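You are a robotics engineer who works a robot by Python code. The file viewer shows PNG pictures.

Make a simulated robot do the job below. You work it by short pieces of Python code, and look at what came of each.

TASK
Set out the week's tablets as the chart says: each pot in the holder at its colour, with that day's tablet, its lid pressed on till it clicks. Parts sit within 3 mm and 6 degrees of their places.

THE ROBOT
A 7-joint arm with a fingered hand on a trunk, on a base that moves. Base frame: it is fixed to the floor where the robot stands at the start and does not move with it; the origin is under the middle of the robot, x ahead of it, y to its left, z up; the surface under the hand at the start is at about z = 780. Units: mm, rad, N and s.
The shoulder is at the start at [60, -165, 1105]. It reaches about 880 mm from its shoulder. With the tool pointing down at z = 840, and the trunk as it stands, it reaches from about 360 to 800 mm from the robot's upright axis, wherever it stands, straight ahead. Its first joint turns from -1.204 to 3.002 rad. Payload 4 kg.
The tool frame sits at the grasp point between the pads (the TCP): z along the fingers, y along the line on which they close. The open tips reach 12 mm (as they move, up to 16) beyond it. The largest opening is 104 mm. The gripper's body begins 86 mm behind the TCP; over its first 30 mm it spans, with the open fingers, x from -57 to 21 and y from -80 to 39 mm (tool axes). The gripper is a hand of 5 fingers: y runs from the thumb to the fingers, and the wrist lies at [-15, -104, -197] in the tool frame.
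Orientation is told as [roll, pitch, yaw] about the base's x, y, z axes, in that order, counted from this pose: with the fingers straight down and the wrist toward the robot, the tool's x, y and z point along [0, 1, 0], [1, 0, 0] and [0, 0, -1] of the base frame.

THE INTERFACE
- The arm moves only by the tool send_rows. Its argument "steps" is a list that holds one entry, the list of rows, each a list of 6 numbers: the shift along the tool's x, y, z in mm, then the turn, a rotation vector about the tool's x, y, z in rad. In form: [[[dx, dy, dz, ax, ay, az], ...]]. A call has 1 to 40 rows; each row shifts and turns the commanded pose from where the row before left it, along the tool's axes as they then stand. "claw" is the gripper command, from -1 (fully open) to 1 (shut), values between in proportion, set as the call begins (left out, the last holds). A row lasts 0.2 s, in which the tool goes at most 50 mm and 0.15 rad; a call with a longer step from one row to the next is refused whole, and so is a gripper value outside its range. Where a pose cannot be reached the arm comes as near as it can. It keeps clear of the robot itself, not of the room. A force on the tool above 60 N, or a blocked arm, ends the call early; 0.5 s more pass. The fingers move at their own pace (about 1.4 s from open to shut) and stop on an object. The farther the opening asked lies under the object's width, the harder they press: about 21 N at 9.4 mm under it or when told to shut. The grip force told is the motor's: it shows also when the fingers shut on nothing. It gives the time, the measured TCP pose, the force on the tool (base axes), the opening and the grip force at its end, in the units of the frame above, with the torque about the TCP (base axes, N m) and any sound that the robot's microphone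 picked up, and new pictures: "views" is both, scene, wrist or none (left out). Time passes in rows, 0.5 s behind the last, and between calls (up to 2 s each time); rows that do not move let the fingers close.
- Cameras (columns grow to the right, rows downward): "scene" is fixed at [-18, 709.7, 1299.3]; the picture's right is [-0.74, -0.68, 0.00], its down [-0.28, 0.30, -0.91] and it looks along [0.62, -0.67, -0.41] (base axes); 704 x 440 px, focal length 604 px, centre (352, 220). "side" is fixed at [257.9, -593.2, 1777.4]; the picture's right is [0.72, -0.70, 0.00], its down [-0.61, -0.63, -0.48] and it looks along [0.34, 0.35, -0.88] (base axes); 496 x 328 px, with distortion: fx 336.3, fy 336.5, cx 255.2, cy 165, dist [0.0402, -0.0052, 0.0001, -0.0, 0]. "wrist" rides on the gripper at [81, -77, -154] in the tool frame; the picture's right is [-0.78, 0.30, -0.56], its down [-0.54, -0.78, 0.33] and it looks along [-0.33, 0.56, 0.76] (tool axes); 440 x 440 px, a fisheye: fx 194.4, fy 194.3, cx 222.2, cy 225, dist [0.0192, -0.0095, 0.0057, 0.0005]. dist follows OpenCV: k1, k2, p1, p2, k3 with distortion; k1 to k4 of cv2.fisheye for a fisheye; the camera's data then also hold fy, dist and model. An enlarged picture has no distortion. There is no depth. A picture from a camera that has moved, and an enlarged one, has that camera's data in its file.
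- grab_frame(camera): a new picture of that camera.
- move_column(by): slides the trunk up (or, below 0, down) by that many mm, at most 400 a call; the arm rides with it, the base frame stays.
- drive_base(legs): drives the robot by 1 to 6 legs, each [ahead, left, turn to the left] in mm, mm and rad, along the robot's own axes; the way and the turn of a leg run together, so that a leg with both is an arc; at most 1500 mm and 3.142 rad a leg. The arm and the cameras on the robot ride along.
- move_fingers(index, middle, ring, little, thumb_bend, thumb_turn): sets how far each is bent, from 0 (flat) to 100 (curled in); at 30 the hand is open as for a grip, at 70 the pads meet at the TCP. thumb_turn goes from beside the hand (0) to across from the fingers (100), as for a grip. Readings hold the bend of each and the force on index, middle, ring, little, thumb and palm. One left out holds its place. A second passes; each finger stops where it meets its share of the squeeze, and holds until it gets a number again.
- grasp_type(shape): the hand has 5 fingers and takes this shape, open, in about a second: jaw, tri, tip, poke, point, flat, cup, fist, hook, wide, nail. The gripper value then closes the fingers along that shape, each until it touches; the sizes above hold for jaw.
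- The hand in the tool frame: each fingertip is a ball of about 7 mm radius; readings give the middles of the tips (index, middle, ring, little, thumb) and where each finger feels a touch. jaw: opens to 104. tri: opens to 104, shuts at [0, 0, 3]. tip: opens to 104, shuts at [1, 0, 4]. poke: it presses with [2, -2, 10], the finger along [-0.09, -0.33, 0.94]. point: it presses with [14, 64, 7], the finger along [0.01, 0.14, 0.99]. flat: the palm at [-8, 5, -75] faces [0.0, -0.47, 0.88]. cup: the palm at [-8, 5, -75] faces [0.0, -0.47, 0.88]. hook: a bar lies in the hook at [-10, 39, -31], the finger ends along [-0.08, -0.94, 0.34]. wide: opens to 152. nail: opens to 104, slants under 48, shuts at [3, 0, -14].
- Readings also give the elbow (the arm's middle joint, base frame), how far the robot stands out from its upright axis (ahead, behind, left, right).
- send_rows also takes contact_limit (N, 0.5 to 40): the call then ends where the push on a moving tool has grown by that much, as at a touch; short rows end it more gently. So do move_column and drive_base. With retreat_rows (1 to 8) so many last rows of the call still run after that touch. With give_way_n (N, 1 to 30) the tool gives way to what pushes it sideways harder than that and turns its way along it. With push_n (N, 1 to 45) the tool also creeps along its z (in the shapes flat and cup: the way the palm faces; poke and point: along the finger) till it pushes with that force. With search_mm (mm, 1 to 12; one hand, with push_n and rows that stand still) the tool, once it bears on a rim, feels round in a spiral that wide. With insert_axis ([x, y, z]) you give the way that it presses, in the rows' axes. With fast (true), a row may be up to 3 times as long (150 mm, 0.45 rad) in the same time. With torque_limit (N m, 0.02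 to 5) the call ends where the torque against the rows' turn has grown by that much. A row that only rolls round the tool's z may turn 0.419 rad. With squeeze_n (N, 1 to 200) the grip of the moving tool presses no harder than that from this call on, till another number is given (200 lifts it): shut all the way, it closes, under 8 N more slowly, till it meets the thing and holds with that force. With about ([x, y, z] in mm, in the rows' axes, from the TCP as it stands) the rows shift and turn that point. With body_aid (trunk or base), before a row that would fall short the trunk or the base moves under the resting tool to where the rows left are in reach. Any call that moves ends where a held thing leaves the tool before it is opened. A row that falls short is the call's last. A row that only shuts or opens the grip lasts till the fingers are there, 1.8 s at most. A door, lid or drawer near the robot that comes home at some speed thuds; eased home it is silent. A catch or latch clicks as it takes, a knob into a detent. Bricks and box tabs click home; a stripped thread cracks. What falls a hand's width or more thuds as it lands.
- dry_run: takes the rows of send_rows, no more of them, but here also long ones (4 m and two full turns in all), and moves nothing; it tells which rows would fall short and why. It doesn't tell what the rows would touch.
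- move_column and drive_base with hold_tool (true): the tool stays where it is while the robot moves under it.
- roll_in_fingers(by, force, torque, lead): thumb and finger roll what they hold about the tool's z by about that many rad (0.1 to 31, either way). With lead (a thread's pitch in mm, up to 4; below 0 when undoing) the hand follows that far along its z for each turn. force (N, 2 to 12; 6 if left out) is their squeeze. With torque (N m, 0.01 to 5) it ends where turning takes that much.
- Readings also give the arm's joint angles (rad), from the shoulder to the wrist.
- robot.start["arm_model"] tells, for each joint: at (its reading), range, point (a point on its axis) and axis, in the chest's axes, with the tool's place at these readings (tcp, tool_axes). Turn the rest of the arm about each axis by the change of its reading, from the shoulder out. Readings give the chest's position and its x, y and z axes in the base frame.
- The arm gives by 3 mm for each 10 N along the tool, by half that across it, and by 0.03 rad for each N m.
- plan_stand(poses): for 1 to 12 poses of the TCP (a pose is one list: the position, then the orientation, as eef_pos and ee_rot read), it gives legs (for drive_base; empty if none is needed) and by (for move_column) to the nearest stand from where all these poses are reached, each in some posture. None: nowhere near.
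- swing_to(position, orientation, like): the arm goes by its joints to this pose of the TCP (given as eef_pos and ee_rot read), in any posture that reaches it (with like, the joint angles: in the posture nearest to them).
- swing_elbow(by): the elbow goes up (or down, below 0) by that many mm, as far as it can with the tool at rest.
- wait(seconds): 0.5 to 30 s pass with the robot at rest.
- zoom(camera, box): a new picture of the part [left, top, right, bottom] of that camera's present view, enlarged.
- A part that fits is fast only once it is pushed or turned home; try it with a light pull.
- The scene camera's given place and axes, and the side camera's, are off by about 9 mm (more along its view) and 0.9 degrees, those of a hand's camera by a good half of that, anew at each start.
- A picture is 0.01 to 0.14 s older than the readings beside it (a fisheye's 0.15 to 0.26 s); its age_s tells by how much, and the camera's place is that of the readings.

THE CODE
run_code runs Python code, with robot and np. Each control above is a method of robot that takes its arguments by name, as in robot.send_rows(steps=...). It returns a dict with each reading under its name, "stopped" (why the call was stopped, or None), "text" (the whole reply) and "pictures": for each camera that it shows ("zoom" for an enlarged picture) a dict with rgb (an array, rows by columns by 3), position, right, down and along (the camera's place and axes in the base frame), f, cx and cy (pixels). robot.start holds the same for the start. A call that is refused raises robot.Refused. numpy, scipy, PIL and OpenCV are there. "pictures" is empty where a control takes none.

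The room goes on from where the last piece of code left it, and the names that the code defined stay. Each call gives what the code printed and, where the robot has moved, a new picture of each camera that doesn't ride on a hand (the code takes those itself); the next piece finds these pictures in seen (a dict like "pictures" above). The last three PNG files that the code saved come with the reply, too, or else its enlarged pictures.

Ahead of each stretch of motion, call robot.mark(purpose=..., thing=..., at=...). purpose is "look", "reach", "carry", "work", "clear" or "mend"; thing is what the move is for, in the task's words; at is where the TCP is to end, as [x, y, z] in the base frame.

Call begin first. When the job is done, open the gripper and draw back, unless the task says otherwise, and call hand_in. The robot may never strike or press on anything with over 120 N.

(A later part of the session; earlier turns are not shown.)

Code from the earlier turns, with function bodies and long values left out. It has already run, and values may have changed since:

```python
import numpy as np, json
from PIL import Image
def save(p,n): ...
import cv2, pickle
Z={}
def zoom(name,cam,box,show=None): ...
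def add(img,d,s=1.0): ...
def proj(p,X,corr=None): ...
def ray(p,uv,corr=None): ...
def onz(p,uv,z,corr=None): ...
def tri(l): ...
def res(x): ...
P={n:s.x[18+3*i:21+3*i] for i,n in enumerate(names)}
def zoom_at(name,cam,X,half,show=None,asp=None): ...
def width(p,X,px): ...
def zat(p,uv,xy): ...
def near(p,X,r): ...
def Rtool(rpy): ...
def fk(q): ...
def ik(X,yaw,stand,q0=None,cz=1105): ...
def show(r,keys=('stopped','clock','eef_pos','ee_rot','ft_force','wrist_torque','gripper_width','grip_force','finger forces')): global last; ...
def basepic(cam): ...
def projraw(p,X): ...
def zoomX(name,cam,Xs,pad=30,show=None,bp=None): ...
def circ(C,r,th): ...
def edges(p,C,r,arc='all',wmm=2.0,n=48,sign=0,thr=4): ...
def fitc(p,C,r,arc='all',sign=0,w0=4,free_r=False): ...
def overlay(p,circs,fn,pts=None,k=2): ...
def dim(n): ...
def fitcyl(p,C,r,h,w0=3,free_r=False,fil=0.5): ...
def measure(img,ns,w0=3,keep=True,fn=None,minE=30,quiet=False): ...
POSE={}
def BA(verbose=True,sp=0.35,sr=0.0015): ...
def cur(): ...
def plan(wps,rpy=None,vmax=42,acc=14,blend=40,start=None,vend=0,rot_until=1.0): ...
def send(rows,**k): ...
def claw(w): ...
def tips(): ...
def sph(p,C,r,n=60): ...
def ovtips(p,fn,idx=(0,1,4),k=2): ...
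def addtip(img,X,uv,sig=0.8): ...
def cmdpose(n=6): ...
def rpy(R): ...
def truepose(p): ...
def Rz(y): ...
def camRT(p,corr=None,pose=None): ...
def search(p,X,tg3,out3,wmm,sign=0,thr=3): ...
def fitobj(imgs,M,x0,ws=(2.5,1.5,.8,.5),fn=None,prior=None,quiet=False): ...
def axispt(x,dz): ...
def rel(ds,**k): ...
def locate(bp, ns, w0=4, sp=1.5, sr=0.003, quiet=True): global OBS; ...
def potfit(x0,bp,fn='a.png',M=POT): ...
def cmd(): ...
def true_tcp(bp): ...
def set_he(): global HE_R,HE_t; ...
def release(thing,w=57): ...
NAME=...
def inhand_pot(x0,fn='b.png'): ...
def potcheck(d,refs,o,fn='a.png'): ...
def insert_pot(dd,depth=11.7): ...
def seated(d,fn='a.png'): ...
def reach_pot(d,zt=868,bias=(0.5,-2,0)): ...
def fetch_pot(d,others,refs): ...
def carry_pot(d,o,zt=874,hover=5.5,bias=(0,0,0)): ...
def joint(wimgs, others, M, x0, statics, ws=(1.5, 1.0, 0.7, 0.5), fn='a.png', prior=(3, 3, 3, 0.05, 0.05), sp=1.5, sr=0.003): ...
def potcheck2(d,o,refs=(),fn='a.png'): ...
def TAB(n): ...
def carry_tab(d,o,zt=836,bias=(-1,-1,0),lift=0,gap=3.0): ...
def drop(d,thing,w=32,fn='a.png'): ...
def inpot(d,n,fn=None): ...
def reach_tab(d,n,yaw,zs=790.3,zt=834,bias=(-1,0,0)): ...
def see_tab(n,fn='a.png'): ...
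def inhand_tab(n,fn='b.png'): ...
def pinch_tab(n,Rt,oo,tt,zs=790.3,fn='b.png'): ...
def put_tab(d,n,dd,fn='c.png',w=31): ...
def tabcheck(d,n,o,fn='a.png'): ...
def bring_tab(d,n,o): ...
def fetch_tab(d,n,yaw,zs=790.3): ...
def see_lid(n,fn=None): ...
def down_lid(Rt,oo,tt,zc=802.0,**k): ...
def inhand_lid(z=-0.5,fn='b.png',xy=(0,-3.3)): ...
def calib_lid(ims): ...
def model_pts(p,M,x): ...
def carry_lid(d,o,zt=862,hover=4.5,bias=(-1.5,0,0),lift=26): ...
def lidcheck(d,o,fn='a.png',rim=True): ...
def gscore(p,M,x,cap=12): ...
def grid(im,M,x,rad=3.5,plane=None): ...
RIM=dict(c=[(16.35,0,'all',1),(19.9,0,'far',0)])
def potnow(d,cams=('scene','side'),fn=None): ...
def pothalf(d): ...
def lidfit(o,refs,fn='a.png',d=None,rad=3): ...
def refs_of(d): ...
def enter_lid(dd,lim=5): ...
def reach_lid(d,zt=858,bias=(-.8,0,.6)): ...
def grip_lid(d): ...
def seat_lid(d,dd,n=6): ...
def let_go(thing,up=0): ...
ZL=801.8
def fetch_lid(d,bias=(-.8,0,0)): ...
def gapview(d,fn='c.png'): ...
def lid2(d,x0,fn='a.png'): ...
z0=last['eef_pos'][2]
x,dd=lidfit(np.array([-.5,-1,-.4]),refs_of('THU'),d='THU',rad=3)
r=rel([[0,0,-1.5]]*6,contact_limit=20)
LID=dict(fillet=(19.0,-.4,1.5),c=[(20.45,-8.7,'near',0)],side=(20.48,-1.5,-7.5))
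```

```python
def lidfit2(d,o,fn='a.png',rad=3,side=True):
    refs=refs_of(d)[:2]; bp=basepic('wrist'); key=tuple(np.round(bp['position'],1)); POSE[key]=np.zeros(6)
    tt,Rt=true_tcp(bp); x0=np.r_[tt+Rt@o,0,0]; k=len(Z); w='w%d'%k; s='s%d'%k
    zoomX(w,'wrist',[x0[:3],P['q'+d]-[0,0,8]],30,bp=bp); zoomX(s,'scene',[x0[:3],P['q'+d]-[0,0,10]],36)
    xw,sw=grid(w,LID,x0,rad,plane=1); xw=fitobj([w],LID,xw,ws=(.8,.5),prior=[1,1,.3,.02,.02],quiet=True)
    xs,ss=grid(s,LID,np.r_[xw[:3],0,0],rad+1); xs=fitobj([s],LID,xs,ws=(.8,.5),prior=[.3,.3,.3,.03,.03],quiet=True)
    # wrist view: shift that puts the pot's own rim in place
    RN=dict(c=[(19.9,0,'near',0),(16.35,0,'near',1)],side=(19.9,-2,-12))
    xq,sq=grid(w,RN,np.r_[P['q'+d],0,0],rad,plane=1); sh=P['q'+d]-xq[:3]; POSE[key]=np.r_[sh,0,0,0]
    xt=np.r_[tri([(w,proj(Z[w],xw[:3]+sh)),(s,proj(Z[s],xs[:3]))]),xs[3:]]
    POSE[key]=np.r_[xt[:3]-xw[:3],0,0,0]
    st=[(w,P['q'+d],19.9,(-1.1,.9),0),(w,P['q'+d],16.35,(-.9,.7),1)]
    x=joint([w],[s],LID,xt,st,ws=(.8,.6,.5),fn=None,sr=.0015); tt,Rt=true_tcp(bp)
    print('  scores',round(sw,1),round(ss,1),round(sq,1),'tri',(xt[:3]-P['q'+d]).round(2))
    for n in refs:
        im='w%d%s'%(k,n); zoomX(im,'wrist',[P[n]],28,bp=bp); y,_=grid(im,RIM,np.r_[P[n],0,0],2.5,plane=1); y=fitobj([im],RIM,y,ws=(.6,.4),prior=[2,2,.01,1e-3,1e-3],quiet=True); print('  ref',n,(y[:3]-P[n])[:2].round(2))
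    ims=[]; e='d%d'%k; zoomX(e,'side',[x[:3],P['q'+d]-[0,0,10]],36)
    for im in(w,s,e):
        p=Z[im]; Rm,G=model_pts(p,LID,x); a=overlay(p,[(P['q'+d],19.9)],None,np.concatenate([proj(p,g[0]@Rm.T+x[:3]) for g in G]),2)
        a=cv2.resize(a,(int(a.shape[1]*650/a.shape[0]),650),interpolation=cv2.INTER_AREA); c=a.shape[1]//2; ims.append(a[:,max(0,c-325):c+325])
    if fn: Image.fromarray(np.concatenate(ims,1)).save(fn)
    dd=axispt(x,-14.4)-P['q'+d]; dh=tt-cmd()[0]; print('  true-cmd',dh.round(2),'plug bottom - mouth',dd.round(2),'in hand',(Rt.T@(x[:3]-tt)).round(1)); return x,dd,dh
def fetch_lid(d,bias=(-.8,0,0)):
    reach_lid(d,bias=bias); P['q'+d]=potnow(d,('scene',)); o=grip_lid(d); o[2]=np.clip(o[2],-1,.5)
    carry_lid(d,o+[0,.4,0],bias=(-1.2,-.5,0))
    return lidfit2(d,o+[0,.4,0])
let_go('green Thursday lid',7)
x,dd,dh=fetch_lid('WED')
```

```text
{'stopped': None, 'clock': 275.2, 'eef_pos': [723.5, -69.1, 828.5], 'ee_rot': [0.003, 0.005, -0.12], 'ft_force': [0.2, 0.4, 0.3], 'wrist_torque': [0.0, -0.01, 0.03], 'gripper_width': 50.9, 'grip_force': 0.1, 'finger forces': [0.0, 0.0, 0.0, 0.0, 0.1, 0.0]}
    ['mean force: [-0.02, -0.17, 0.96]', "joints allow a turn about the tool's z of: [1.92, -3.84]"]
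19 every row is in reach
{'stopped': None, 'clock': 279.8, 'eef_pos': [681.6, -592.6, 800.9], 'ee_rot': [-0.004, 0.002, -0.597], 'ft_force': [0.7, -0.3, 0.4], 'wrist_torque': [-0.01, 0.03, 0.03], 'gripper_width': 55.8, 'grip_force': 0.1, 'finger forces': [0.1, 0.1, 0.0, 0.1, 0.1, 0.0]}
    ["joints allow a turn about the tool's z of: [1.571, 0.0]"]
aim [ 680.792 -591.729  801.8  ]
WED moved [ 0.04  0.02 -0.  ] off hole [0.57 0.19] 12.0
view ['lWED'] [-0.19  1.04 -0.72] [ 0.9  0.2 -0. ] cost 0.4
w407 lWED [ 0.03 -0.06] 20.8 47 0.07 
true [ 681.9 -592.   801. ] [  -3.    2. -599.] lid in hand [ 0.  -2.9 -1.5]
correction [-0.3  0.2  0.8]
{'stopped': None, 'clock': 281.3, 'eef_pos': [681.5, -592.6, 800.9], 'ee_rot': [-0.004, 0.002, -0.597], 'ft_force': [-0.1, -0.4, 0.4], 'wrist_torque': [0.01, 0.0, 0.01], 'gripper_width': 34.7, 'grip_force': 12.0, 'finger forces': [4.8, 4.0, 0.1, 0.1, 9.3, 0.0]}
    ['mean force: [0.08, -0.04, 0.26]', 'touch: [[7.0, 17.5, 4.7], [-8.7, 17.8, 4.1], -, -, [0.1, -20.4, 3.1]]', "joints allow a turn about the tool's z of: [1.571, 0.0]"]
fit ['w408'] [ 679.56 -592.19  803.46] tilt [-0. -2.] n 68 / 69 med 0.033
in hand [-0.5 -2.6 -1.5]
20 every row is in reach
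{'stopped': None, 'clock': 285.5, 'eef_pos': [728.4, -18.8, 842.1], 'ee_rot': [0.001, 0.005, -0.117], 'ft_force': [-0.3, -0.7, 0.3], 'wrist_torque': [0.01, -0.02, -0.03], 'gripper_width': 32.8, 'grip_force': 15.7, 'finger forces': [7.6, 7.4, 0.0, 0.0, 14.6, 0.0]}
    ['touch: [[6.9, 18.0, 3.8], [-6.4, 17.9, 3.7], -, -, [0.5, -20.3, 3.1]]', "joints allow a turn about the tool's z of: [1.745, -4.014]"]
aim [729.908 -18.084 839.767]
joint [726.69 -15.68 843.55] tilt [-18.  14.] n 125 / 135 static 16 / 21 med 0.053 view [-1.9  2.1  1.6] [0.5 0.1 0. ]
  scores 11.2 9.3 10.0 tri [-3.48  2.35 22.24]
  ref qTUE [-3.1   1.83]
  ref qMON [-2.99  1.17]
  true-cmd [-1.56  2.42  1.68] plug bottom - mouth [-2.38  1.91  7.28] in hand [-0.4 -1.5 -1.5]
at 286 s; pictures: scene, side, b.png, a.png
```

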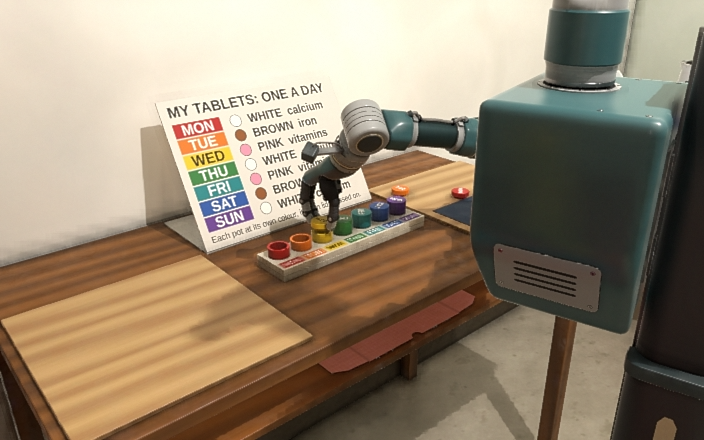

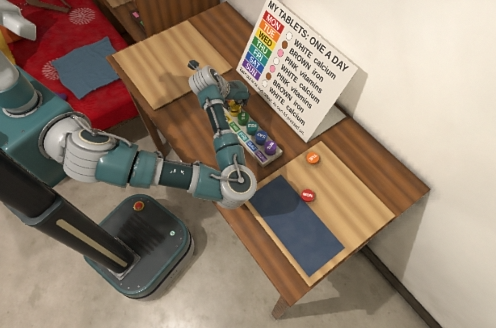

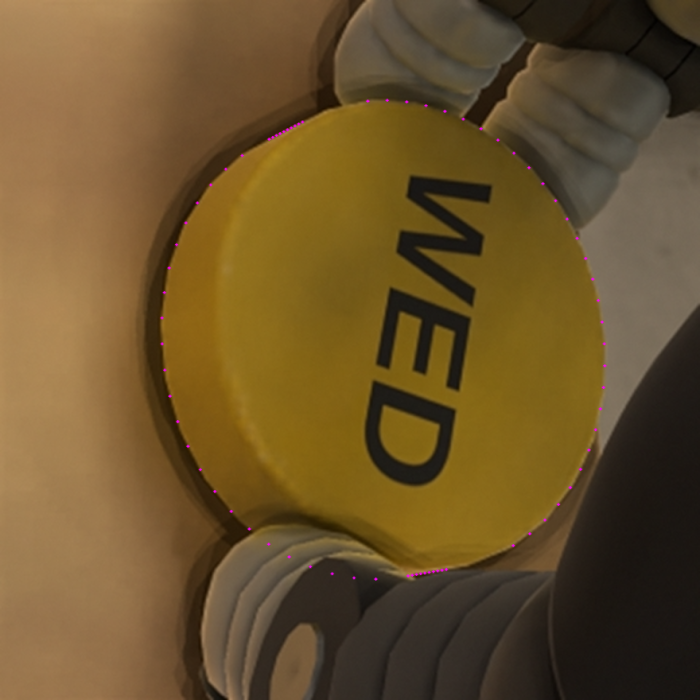

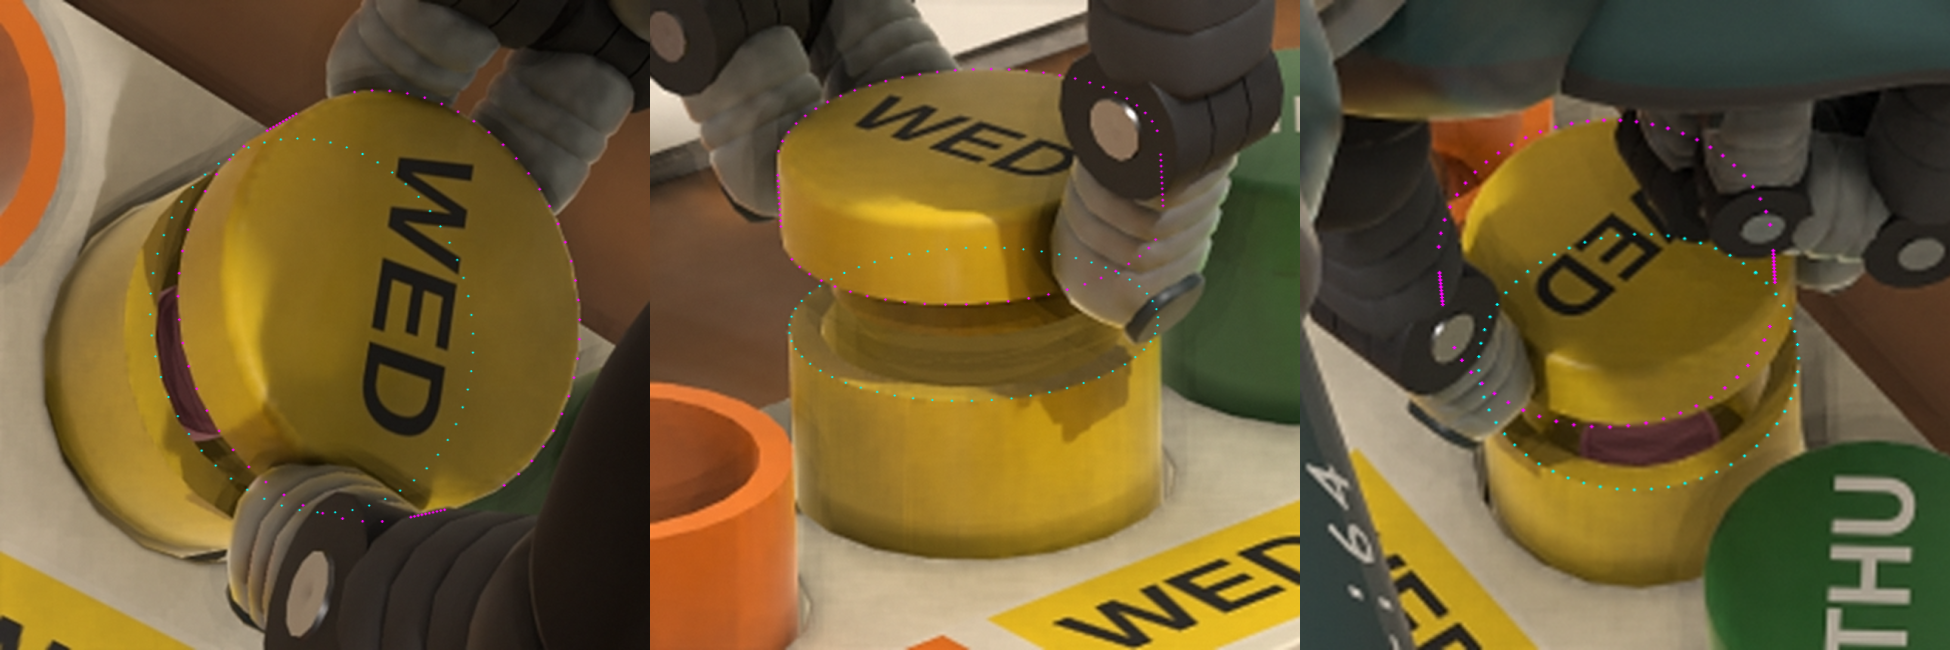

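```python
def lidfit3(d,o,fn='a.png',rad=3.5):
    refs=refs_of(d)[:2]; bp=basepic('wrist'); key=tuple(np.round(bp['position'],1)); POSE[key]=np.zeros(6)
    tt,Rt=true_tcp(bp); x0=np.r_[tt+Rt@o,0,0]; k=len(Z); w='w%d'%k; s='s%d'%k; e='d%d'%k
    zoomX(w,'wrist',[x0[:3],P['q'+d]-[0,0,8]],30,bp=bp); zoomX(s,'scene',[x0[:3],P['q'+d]-[0,0,10]],36); zoomX(e,'side',[x0[:3],P['q'+d]-[0,0,10]],36)
    xw,sw=grid(w,LID,x0,rad,plane=1); xw=fitobj([w],LID,xw,ws=(.8,.5),prior=[1,1,.3,.02,.02],quiet=True)
    xs,ss=grid(s,LID,np.r_[xw[:3],0,0],rad); xs=fitobj([s],LID,xs,ws=(.8,.5),prior=[.3,.3,.3,.03,.03],quiet=True)
    t,u=ray(Z[s],proj(Z[s],xs[:3])); sc=[]; g=np.arange(-6,6.01,.25)
    for a in g:
        at,_=gscore(Z[e],LID,xs+np.r_[u*a,0,0]); sc.append(at(np.zeros(2)))
    a=g[np.argmax(sc)]; xt=xs+np.r_[u*a,0,0]; xt=fitobj([s,e],LID,xt,ws=(.7,.5),prior=[1,1,1,.03,.03],quiet=True)
    print('  side+scene: plug - mouth',(axispt(xt,-14.4)-P['q'+d]).round(2),'shift',a,'score',round(max(sc),1))
    POSE[key]=np.r_[xt[:3]-xw[:3],0,0,0]
    st=[(w,P['q'+d],19.9,(-1.1,.9),0),(w,P['q'+d],16.35,(-.9,.7),1)]
    for n in refs:
        im='w%d%s'%(k,n); zoomX(im,'wrist',[P[n]],28,bp=bp); y,_=grid(im,RIM,np.r_[P[n],0,0],2.5,plane=1); print('  ref',n,(y[:3]-P[n])[:2].round(2)); st.append((im,P[n],16.35,None,1))
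    x=joint([w],[s,e],LID,xt,st,ws=(1.0,.7,.5),fn=None,sr=.0015); tt,Rt=true_tcp(bp); ims=[]
    for im in(w,s,e):
        p=Z[im]; Rm,G=model_pts(p,LID,x); a=overlay(p,[(P['q'+d],19.9)],None,np.concatenate([proj(p,g[0]@Rm.T+x[:3]) for g in G]),2)
        a=cv2.resize(a,(int(a.shape[1]*650/a.shape[0]),650),interpolation=cv2.INTER_AREA); c=a.shape[1]//2; ims.append(a[:,max(0,c-325):c+325])
    if fn: Image.fromarray(np.concatenate(ims,1)).save(fn)
    dd=axispt(x,-14.4)-P['q'+d]; dh=tt-cmd()[0]; print('  true-cmd',dh.round(2),'plug bottom - mouth',dd.round(2),'in hand',(Rt.T@(x[:3]-tt)).round(1)); return x,dd,dh
x,dd,dh=lidfit3('WED',np.array([-.4,-1.5,-1.5]),fn='e.png')
```

```text
side+scene: plug - mouth [-0.75  0.47  6.32] shift -1.25 score 9.6
  ref qTUE [-1.74  0.67]
  ref qMON [-1.56 -0.01]
joint [728.57 -17.39 842.44] tilt [-17.  12.] n 159 / 186 static 30 / 43 med 0.061 view [-0.3 -2.3  2.6] [19.2 -0.1 -0.9]
  true-cmd [0.05 0.85 1.13] plug bottom - mouth [-0.49  0.21  6.17] in hand [-0.5 -1.2 -0.9]
at 286 s; pictures: scene, side, e.png
```

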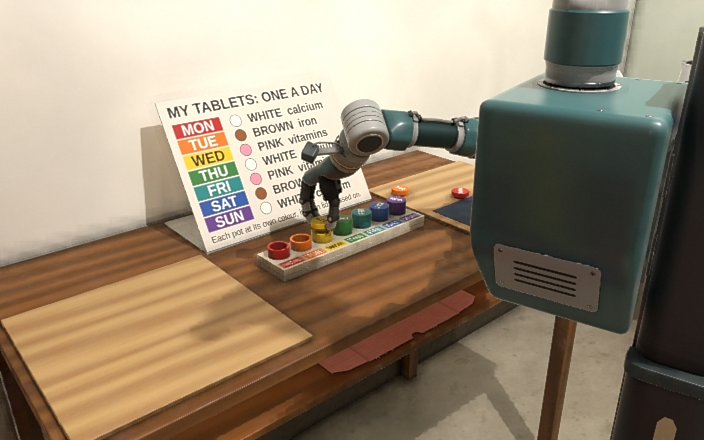

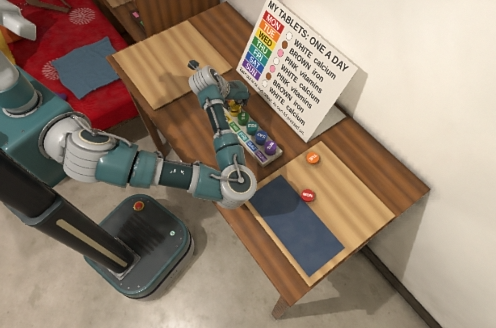

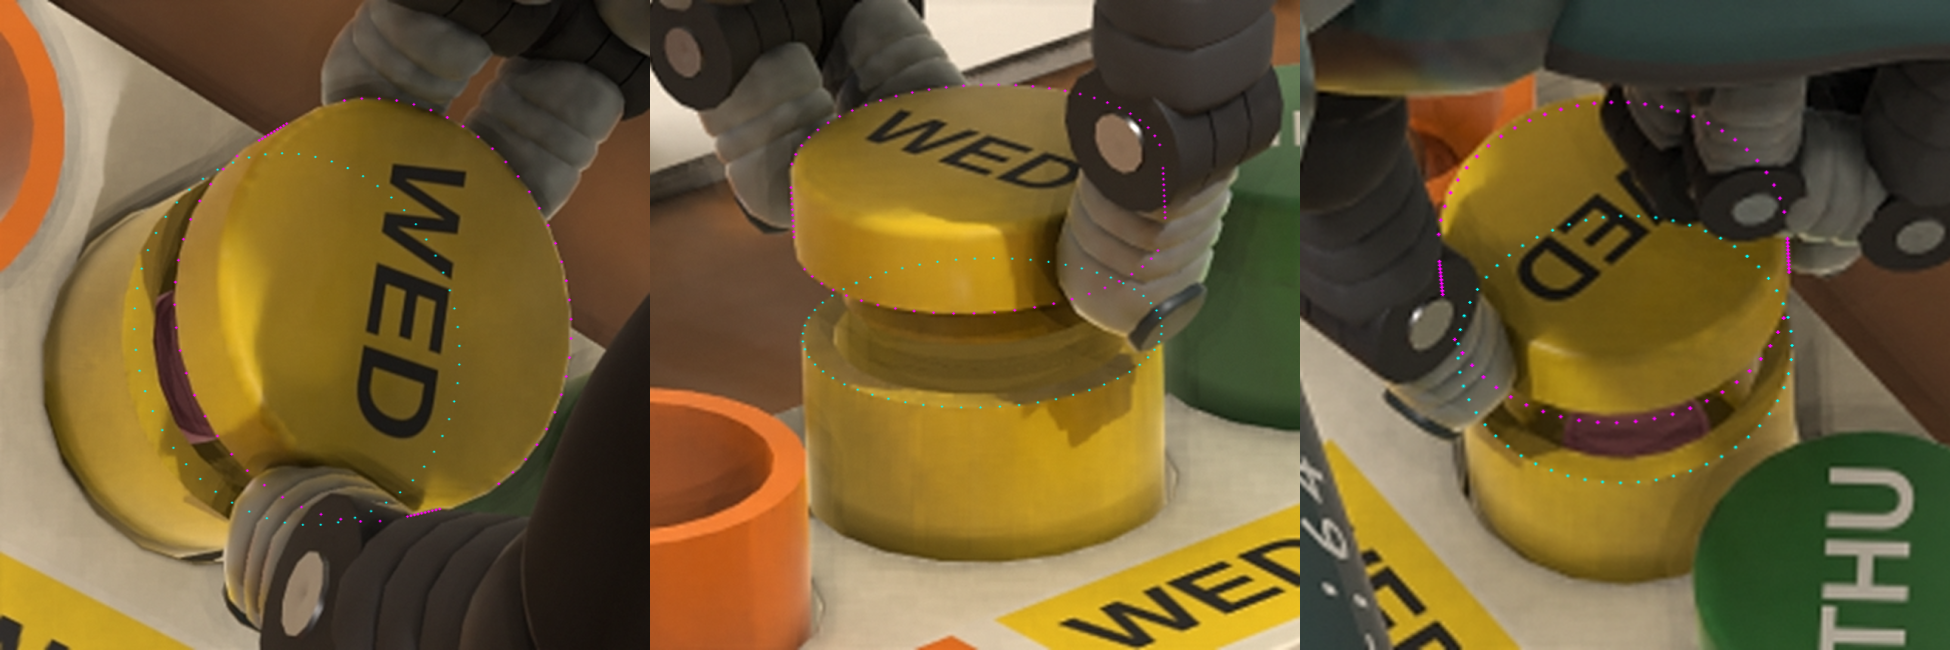

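```python
show(robot.wait(seconds=0.5))
x,dd,dh=lidfit3('WED',np.array([-.4,-1.5,-1.5]),fn='f.png')
ks=list(Z)[-5:]; print([(k,Z[k]['age_s']) for k in ks])
for im in ks[:3]:
    p=Z[im]; y,s_=grid(im,LID,x,2.5); y=fitobj([im],LID,y,ws=(.6,.4),prior=[.3,.3,.3,.05,.05]); R,t=camRT(p); print(im,'lid shift in picture',(R.T@(y[:3]-x[:3])).round(2),round(s_,1))
```

```text
{'stopped': None, 'clock': 286.0, 'eef_pos': [728.5, -18.6, 842.4], 'ee_rot': [0.001, 0.005, -0.117], 'ft_force': [-0.1, -1.0, -0.9], 'wrist_torque': [0.03, 0.02, 0.03], 'gripper_width': 32.8, 'grip_force': 15.4, 'finger forces': [7.6, 7.4, 0.1, 0.0, 14.5, 0.1]}
    ['mean force: [0.23, 0.04, -0.14]', 'touch: [[7.4, 17.1, 4.3], [-7.4, 18.3, 3.7], -, -, [0.4, -20.1, 2.9]]']
  side+scene: plug - mouth [-0.51  0.32  6.18] shift -1.5 score 9.7
  ref qTUE [0.13 0.32]
  ref qMON [0.26 0.61]
joint [728.56 -17.35 842.45] tilt [-18.  12.] n 273 / 292 static 124 / 131 med 0.049 view [ 0.1  0.2 -0.1] [-1.6  2.   1.8]
  true-cmd [0.43 0.59 0.38] plug bottom - mouth [-0.49  0.24  6.19] in hand [-0.2 -1.6 -1.7]
[('w419', 0.154), ('s419', 0.105), ('d419', 0.096), ('w419qTUE', 0.154), ('w419qMON', 0.154)]
fit ['w419'] [728.84 -17.56 841.94] tilt [-32.  15.] n 63 / 67 med 0.04
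w419 lid shift in picture [-0.05  0.03  0.61] 11.3
fit ['s419'] [728.53 -17.27 842.46] tilt [-16.  11.] n 47 / 47 med 0.028
s419 lid shift in picture [-0.03  0.02 -0.07] 9.3
fit ['d419'] [728.54 -17.23 842.27] tilt [-14.  29.] n 45 / 47 med 0.057
d419 lid shift in picture [-0.1   0.03  0.19] 9.8
at 286 s; pictures: scene, side, f.png
```

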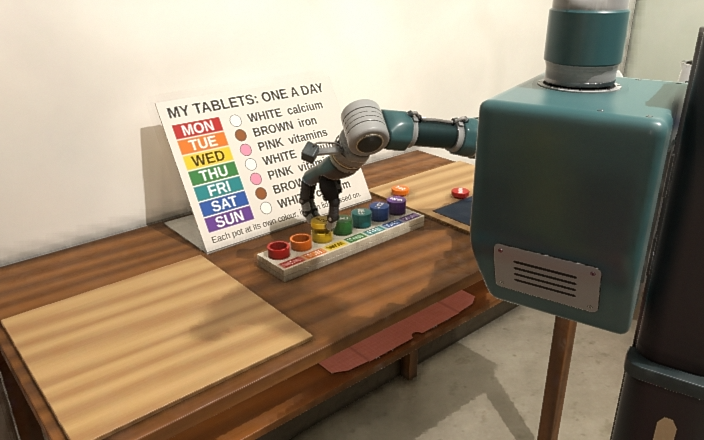

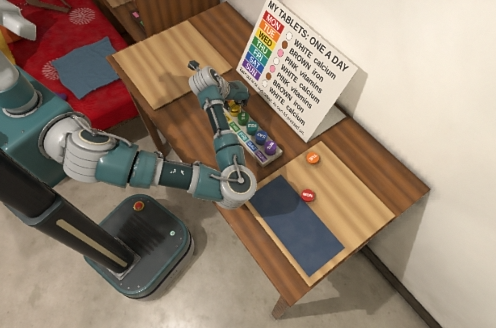

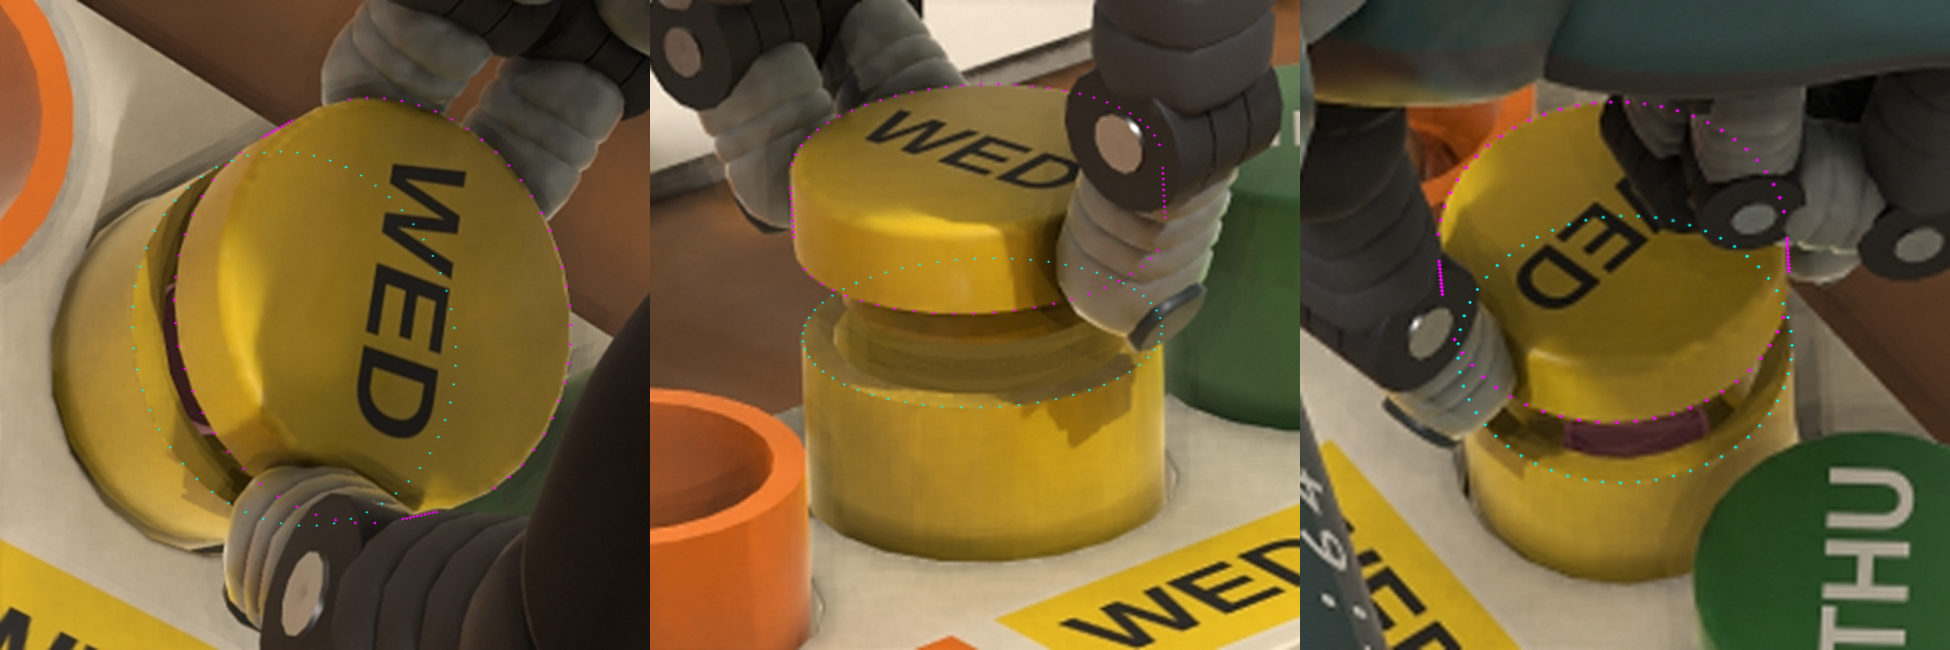

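```python
def seat_lid(d,dd,n=6):
    z0=last['eef_pos'][2]; r=enter_lid(dd); went=z0-r['eef_pos'][2]; print('went',round(went,1),'expected',round(dd[2]+4.4,1))
    snap='snap' in r['text']
    if not snap:
        im='s%d'%len(Z); zoomX(im,'scene',[P['q'+d]+[0,0,12],P['q'+d]-[0,0,10]],34)
        y,s_=grid(im,LID,np.r_[P['q'+d]+[0,0,11],0,0],3.5); y=fitobj([im],LID,y,ws=(.6,.4),prior=[.3,.3,.3,.03,.03],quiet=True,fn='b.png')
        gap=zat(Z[im],proj(Z[im],y[:3]),P['q'+d])-P['q'+d][2]-8.7; print('gap',round(gap,1))
        assert gap<2.4
        robot.mark(purpose='work',thing=NAME[d]+' lid',at=[r['eef_pos'][0],r['eef_pos'][1],r['eef_pos'][2]-1.5])
        r=rel([[0,0,-1.5]]*n,contact_limit=20); snap='snap' in r['text']
    print('snap',snap); return snap
snap=seat_lid('WED',dd*[.7,1,1]); gapview('WED')
```

```text
{'stopped': "stopped in row 8: the force on the tool changed by as much as was asked; the commanded pose now lies on the row's line, as far along as the tool got", 'clock': 288.5, 'eef_pos': [729.7, -16.3, 830.6], 'ee_rot': [0.001, 0.003, -0.117], 'ft_force': [1.0, -0.6, 1.9], 'wrist_torque': [0.01, -0.01, -0.02], 'gripper_width': 33.3, 'grip_force': 16.2, 'finger forces': [8.3, 7.4, 0.0, 0.0, 14.7, 0.0]}
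    ['touch: [[7.9, 18.1, 3.9], [-7.1, 17.8, 3.5], -, -, [0.8, -19.8, 2.8]]', "joints allow a turn about the tool's z of: [1.745, -4.014]"]
went 11.8 expected 10.6
gap 1.4
{'stopped': None, 'clock': 289.8, 'eef_pos': [730.7, -17.3, 827.7], 'ee_rot': [0.006, -0.005, -0.12], 'ft_force': [-1.6, -0.8, 12.5], 'wrist_torque': [0.02, 0.08, 0.0], 'gripper_width': 33.5, 'grip_force': 16.0, 'finger forces': [8.6, 7.9, 0.1, 0.0, 18.0, 0.0]}
    ['touch: [[7.0, 18.2, 3.7], [-8.2, 16.9, 3.5], -, -, [0.2, -21.0, 2.9]]', "joints allow a turn about the tool's z of: [1.745, -4.014]", 'heard: snap']
snap True
WED lid over rim [0.56 0.54 0.14] tilt [-5. -1.]
at 290 s; pictures: scene, side, b.png, c.png
```

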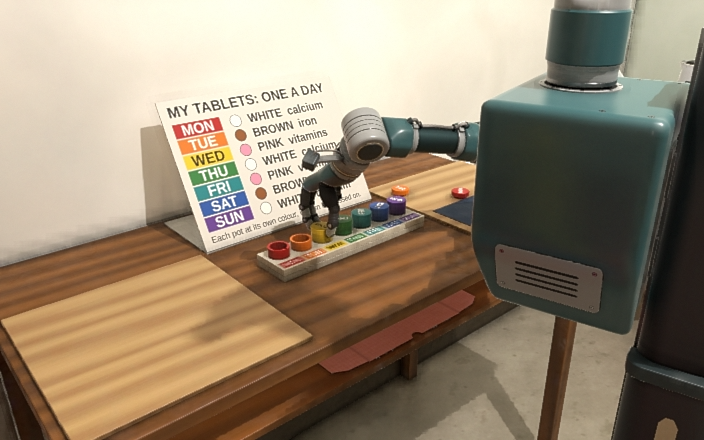

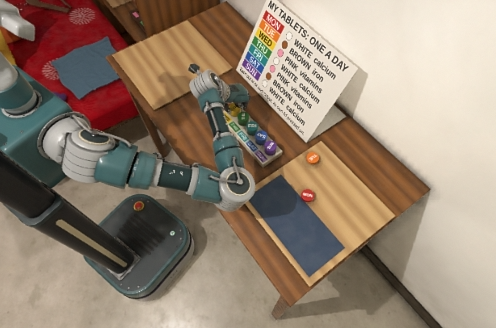

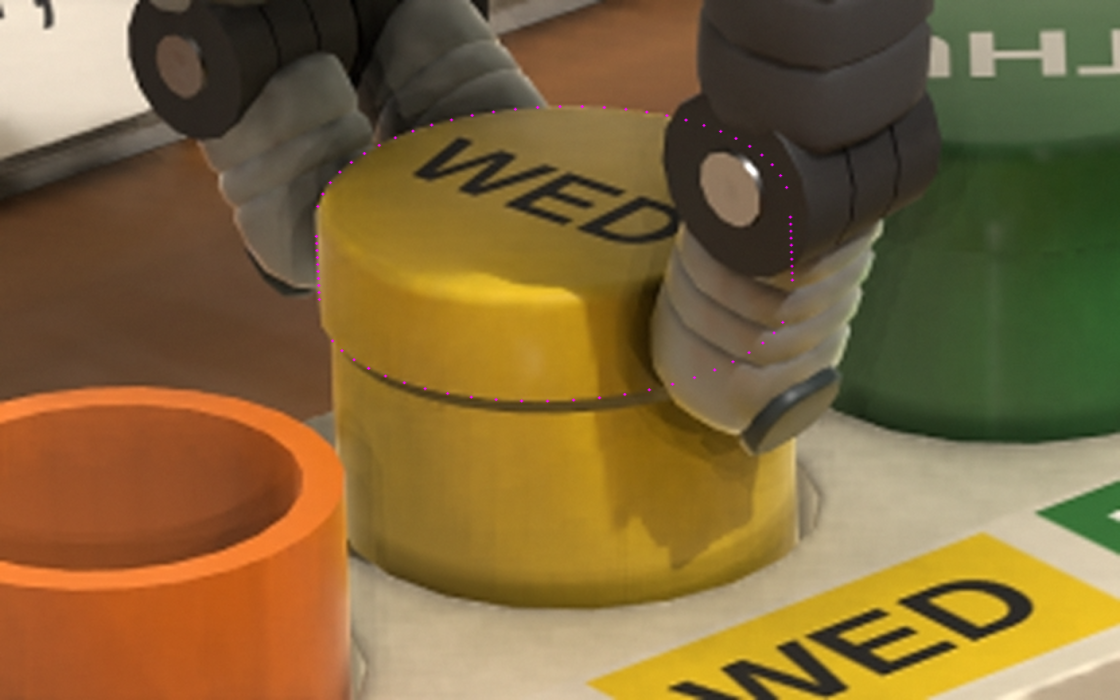

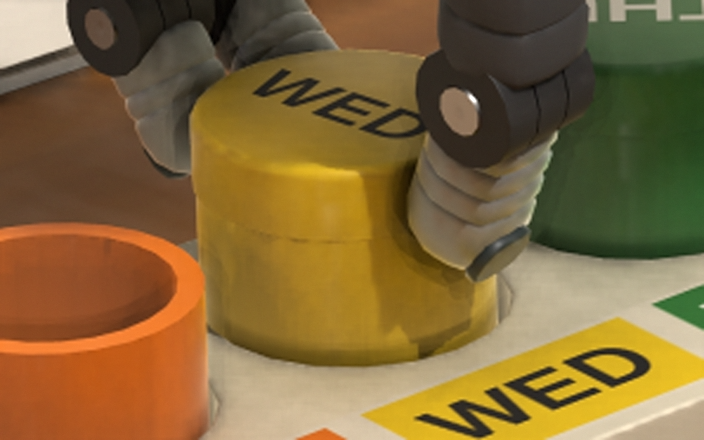

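```python
def fetch_lid(d,bias=(-1.2,0,.6)):
    reach_lid(d,bias=bias); P['q'+d]=potnow(d,('scene',)); o=grip_lid(d); o[2]=np.clip(o[2],-1.5,.5)
    carry_lid(d,o+[0,.7,0],bias=(-.7,-.6,-.8)); show(robot.wait(seconds=0.5),('clock','eef_pos'))
    return lidfit3(d,o+[0,.7,0])
let_go('yellow Wednesday lid',7)
x,dd,dh=fetch_lid('TUE')
```

```text
{'stopped': None, 'clock': 291.6, 'eef_pos': [731.2, -18.6, 826.8], 'ee_rot': [0.001, 0.003, -0.118], 'ft_force': [0.0, 0.8, 0.2], 'wrist_torque': [0.03, -0.02, 0.01], 'gripper_width': 55.3, 'grip_force': 0.1, 'finger forces': [0.1, 0.0, 0.0, 0.1, 0.1, 0.1]}
    ['mean force: [-0.08, 0.05, 0.64]', "joints allow a turn about the tool's z of: [1.745, -4.014]"]
14 every row is in reach
{'stopped': None, 'clock': 294.7, 'eef_pos': [788.8, -335.8, 802.9], 'ee_rot': [-0.001, -0.003, -0.3], 'ft_force': [0.8, 0.0, -0.5], 'wrist_torque': [-0.02, -0.01, 0.03], 'gripper_width': 55.6, 'grip_force': 0.1, 'finger forces': [0.0, 0.0, 0.1, 0.0, 0.1, 0.1]}
    ["joints allow a turn about the tool's z of: [2.269, -1.745]"]
aim [ 788.756 -334.747  802.4  ]
TUE moved [0.03 0.03 0.  ] off hole [-0.52  1.11] 12.0
view ['lTUE'] [ 0.62  0.47 -0.1 ] [ 0.3 -0.4  0.3] cost 0.2
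w428 lTUE [-0.04 -0.07] 20.71 48 0.09 
true [ 790.3 -334.5  803.1] [  -2.    1. -300.] lid in hand [-0.4 -2.8  0.5]
correction [-0.4 -0.3 -1.3]
{'stopped': None, 'clock': 296.2, 'eef_pos': [788.7, -336.1, 801.9], 'ee_rot': [-0.003, -0.001, -0.3], 'ft_force': [-0.8, 0.2, -0.2], 'wrist_torque': [-0.01, -0.02, -0.01], 'gripper_width': 34.9, 'grip_force': 15.9, 'finger forces': [5.7, 5.0, 0.0, 0.0, 11.4, 0.0]}
    ['mean force: [0.3, -0.07, 0.11]', 'touch: [[6.9, 18.9, 4.2], [-7.6, 16.8, 3.7], -, -, [0.1, -19.7, 3.1]]', "joints allow a turn about the tool's z of: [2.269, -1.745]"]
fit ['w429'] [ 787.76 -335.79  802.52] tilt [-18.  -3.] n 63 / 65 med 0.031
in hand [ 0.5 -2.4 -1.3]
16 every row is in reach
{'stopped': None, 'clock': 299.6, 'eef_pos': [734.9, 30.9, 838.7], 'ee_rot': [0.0, 0.001, -0.121], 'ft_force': [-0.8, 0.3, 0.1], 'wrist_torque': [0.0, -0.02, 0.02], 'gripper_width': 32.0, 'grip_force': 16.2, 'finger forces': [7.5, 7.2, 0.1, 0.1, 14.2, 0.1]}
    ['touch: [[7.2, 18.6, 4.3], [-7.6, 17.6, 4.4], -, -, [-0.9, -19.5, 2.9]]', "joints allow a turn about the tool's z of: [1.745, -4.014]"]
aim [734.432  31.389 838.734]
{'clock': 300.1, 'eef_pos': [734.9, 30.8, 838.7]}
    ['mean force: [0.32, -0.28, -0.2]', 'touch: [[7.1, 19.1, 4.0], [-7.0, 17.0, 4.0], -, -, [0.0, -20.2, 3.0]]']
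  side+scene: plug - mouth [ 0.26 -0.3   3.34] shift -1.25 score 9.2
  ref qMON [0.13 0.32]
joint [733.98  32.43 839.62] tilt [-11.  13.] n 221 / 245 static 71 / 82 med 0.046 view [-1.3 -0.3 -1.3] [-5.   0.2  0.3]
  true-cmd [ 1.29  0.49 -0.39] plug bottom - mouth [ 0.29 -0.41  3.33] in hand [ 0.5 -1.9 -1.7]
at 300 s; pictures: scene, side, b.png, a.png
```

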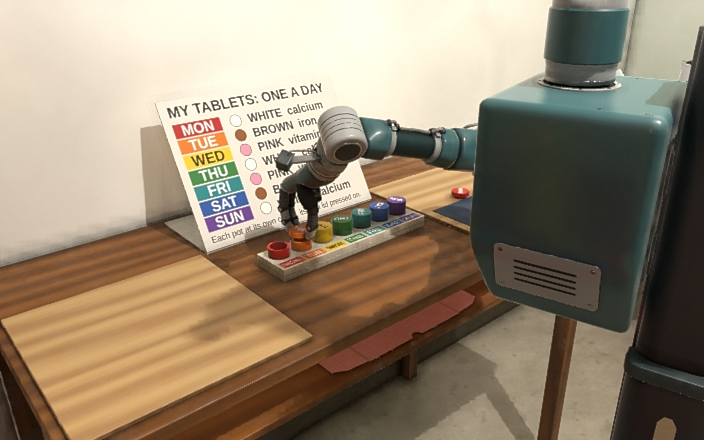

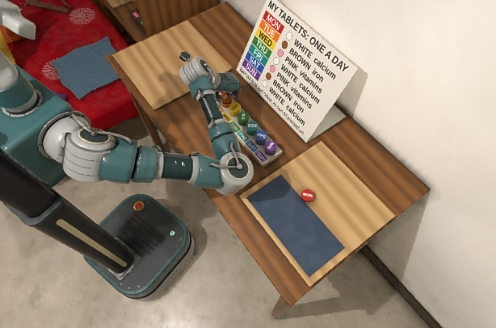

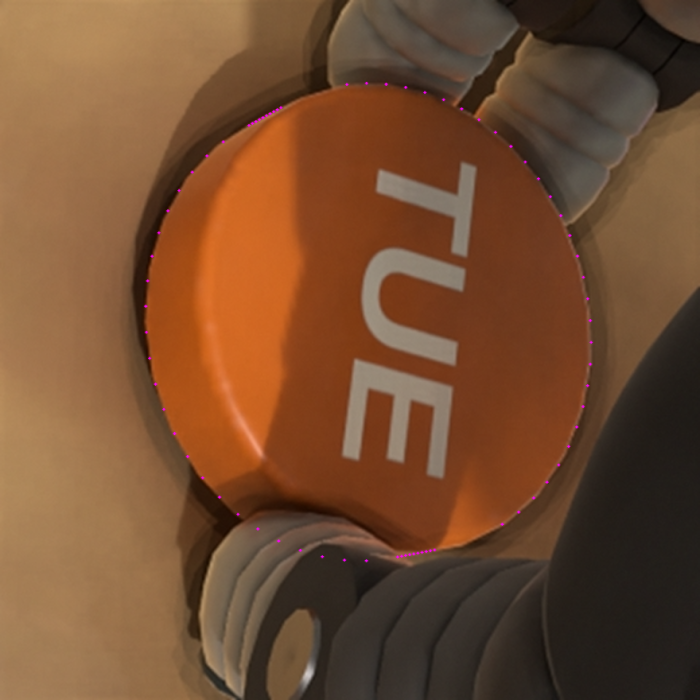

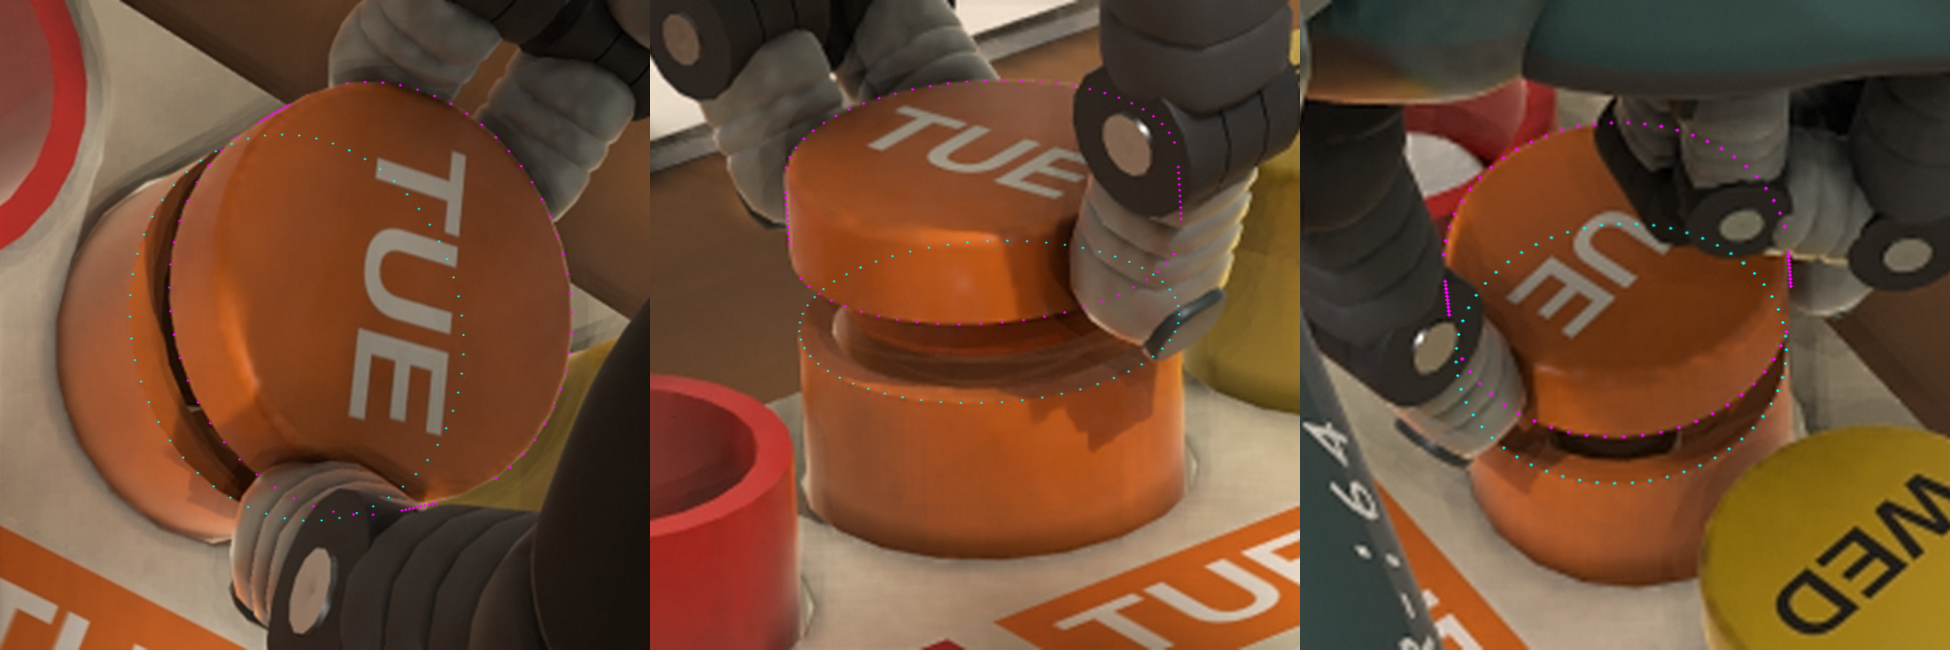

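```python
print(dd)
snap=seat_lid('TUE',dd); print('snap',snap)
gapview('TUE')
```

```text
[ 0.287 -0.414  3.33 ]
{'stopped': "stopped in row 8: the force on the tool changed by as much as was asked; the commanded pose now lies on the row's line, as far along as the tool got", 'clock': 302.3, 'eef_pos': [734.3, 31.2, 830.1], 'ee_rot': [0.001, -0.001, -0.121], 'ft_force': [1.7, -0.5, 1.0], 'wrist_torque': [-0.02, -0.03, 0.01], 'gripper_width': 32.0, 'grip_force': 16.1, 'finger forces': [8.0, 7.7, 0.0, 0.1, 14.3, 0.1]}
    ['touch: [[7.3, 19.2, 4.5], [-7.1, 17.3, 4.3], -, -, [-0.5, -20.0, 2.7]]', "joints allow a turn about the tool's z of: [1.745, -4.014]"]
went 8.6 expected 7.7
gap 1.4
{'stopped': None, 'clock': 303.8, 'eef_pos': [736.3, 31.7, 829.0], 'ee_rot': [0.005, -0.004, -0.123], 'ft_force': [-1.9, -0.9, 13.6], 'wrist_torque': [0.01, 0.03, 0.0], 'gripper_width': 32.3, 'grip_force': 16.4, 'finger forces': [8.0, 8.1, 0.0, 0.1, 17.0, 0.0]}
    ['touch: [[7.5, 17.9, 3.4], [-7.1, 17.1, 3.7], -, -, [-0.9, -21.2, 2.5]]', "joints allow a turn about the tool's z of: [1.745, -4.014]", 'heard: snap']
snap True
snap True
TUE lid over rim [0.14 0.32 0.39] tilt [-5.  1.]
at 304 s; pictures: scene, side, b.png, c.png
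```

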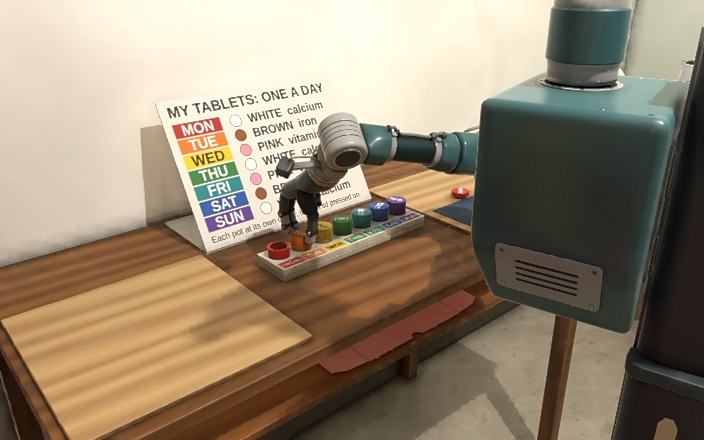

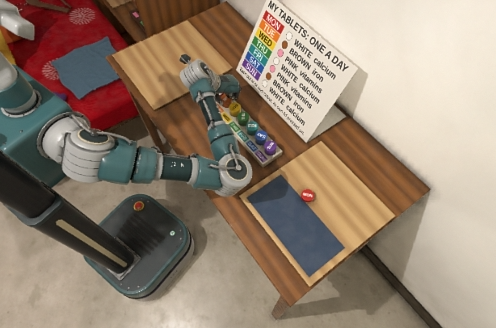

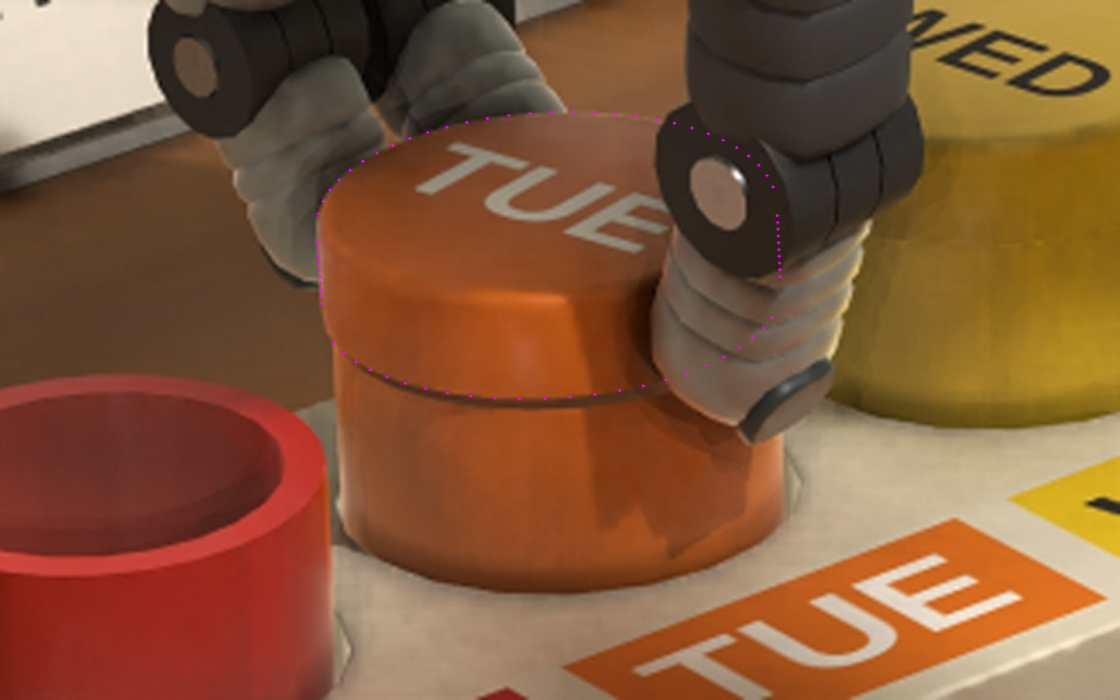

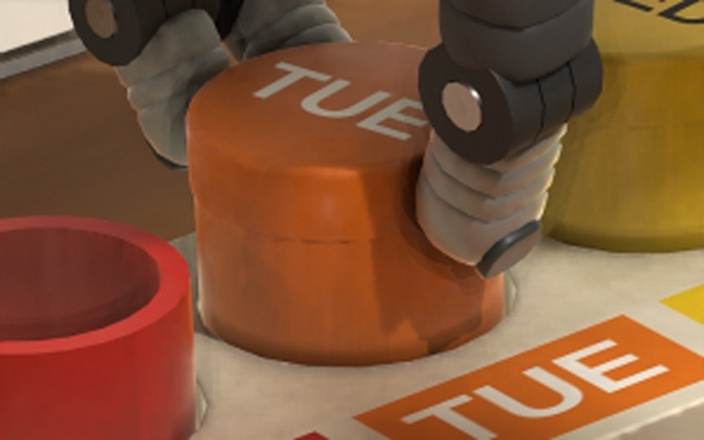

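```python
print(ZL, P['lMON'])
zoomX('n','side',[P['lMON']],50,show='a.png')
zoomX('n','scene',[P['lMON']],50,show='b.png')
```

```text
801.8 [ 673.872 -412.33   802.573]
at 304 s; pictures: a.png, b.png
```

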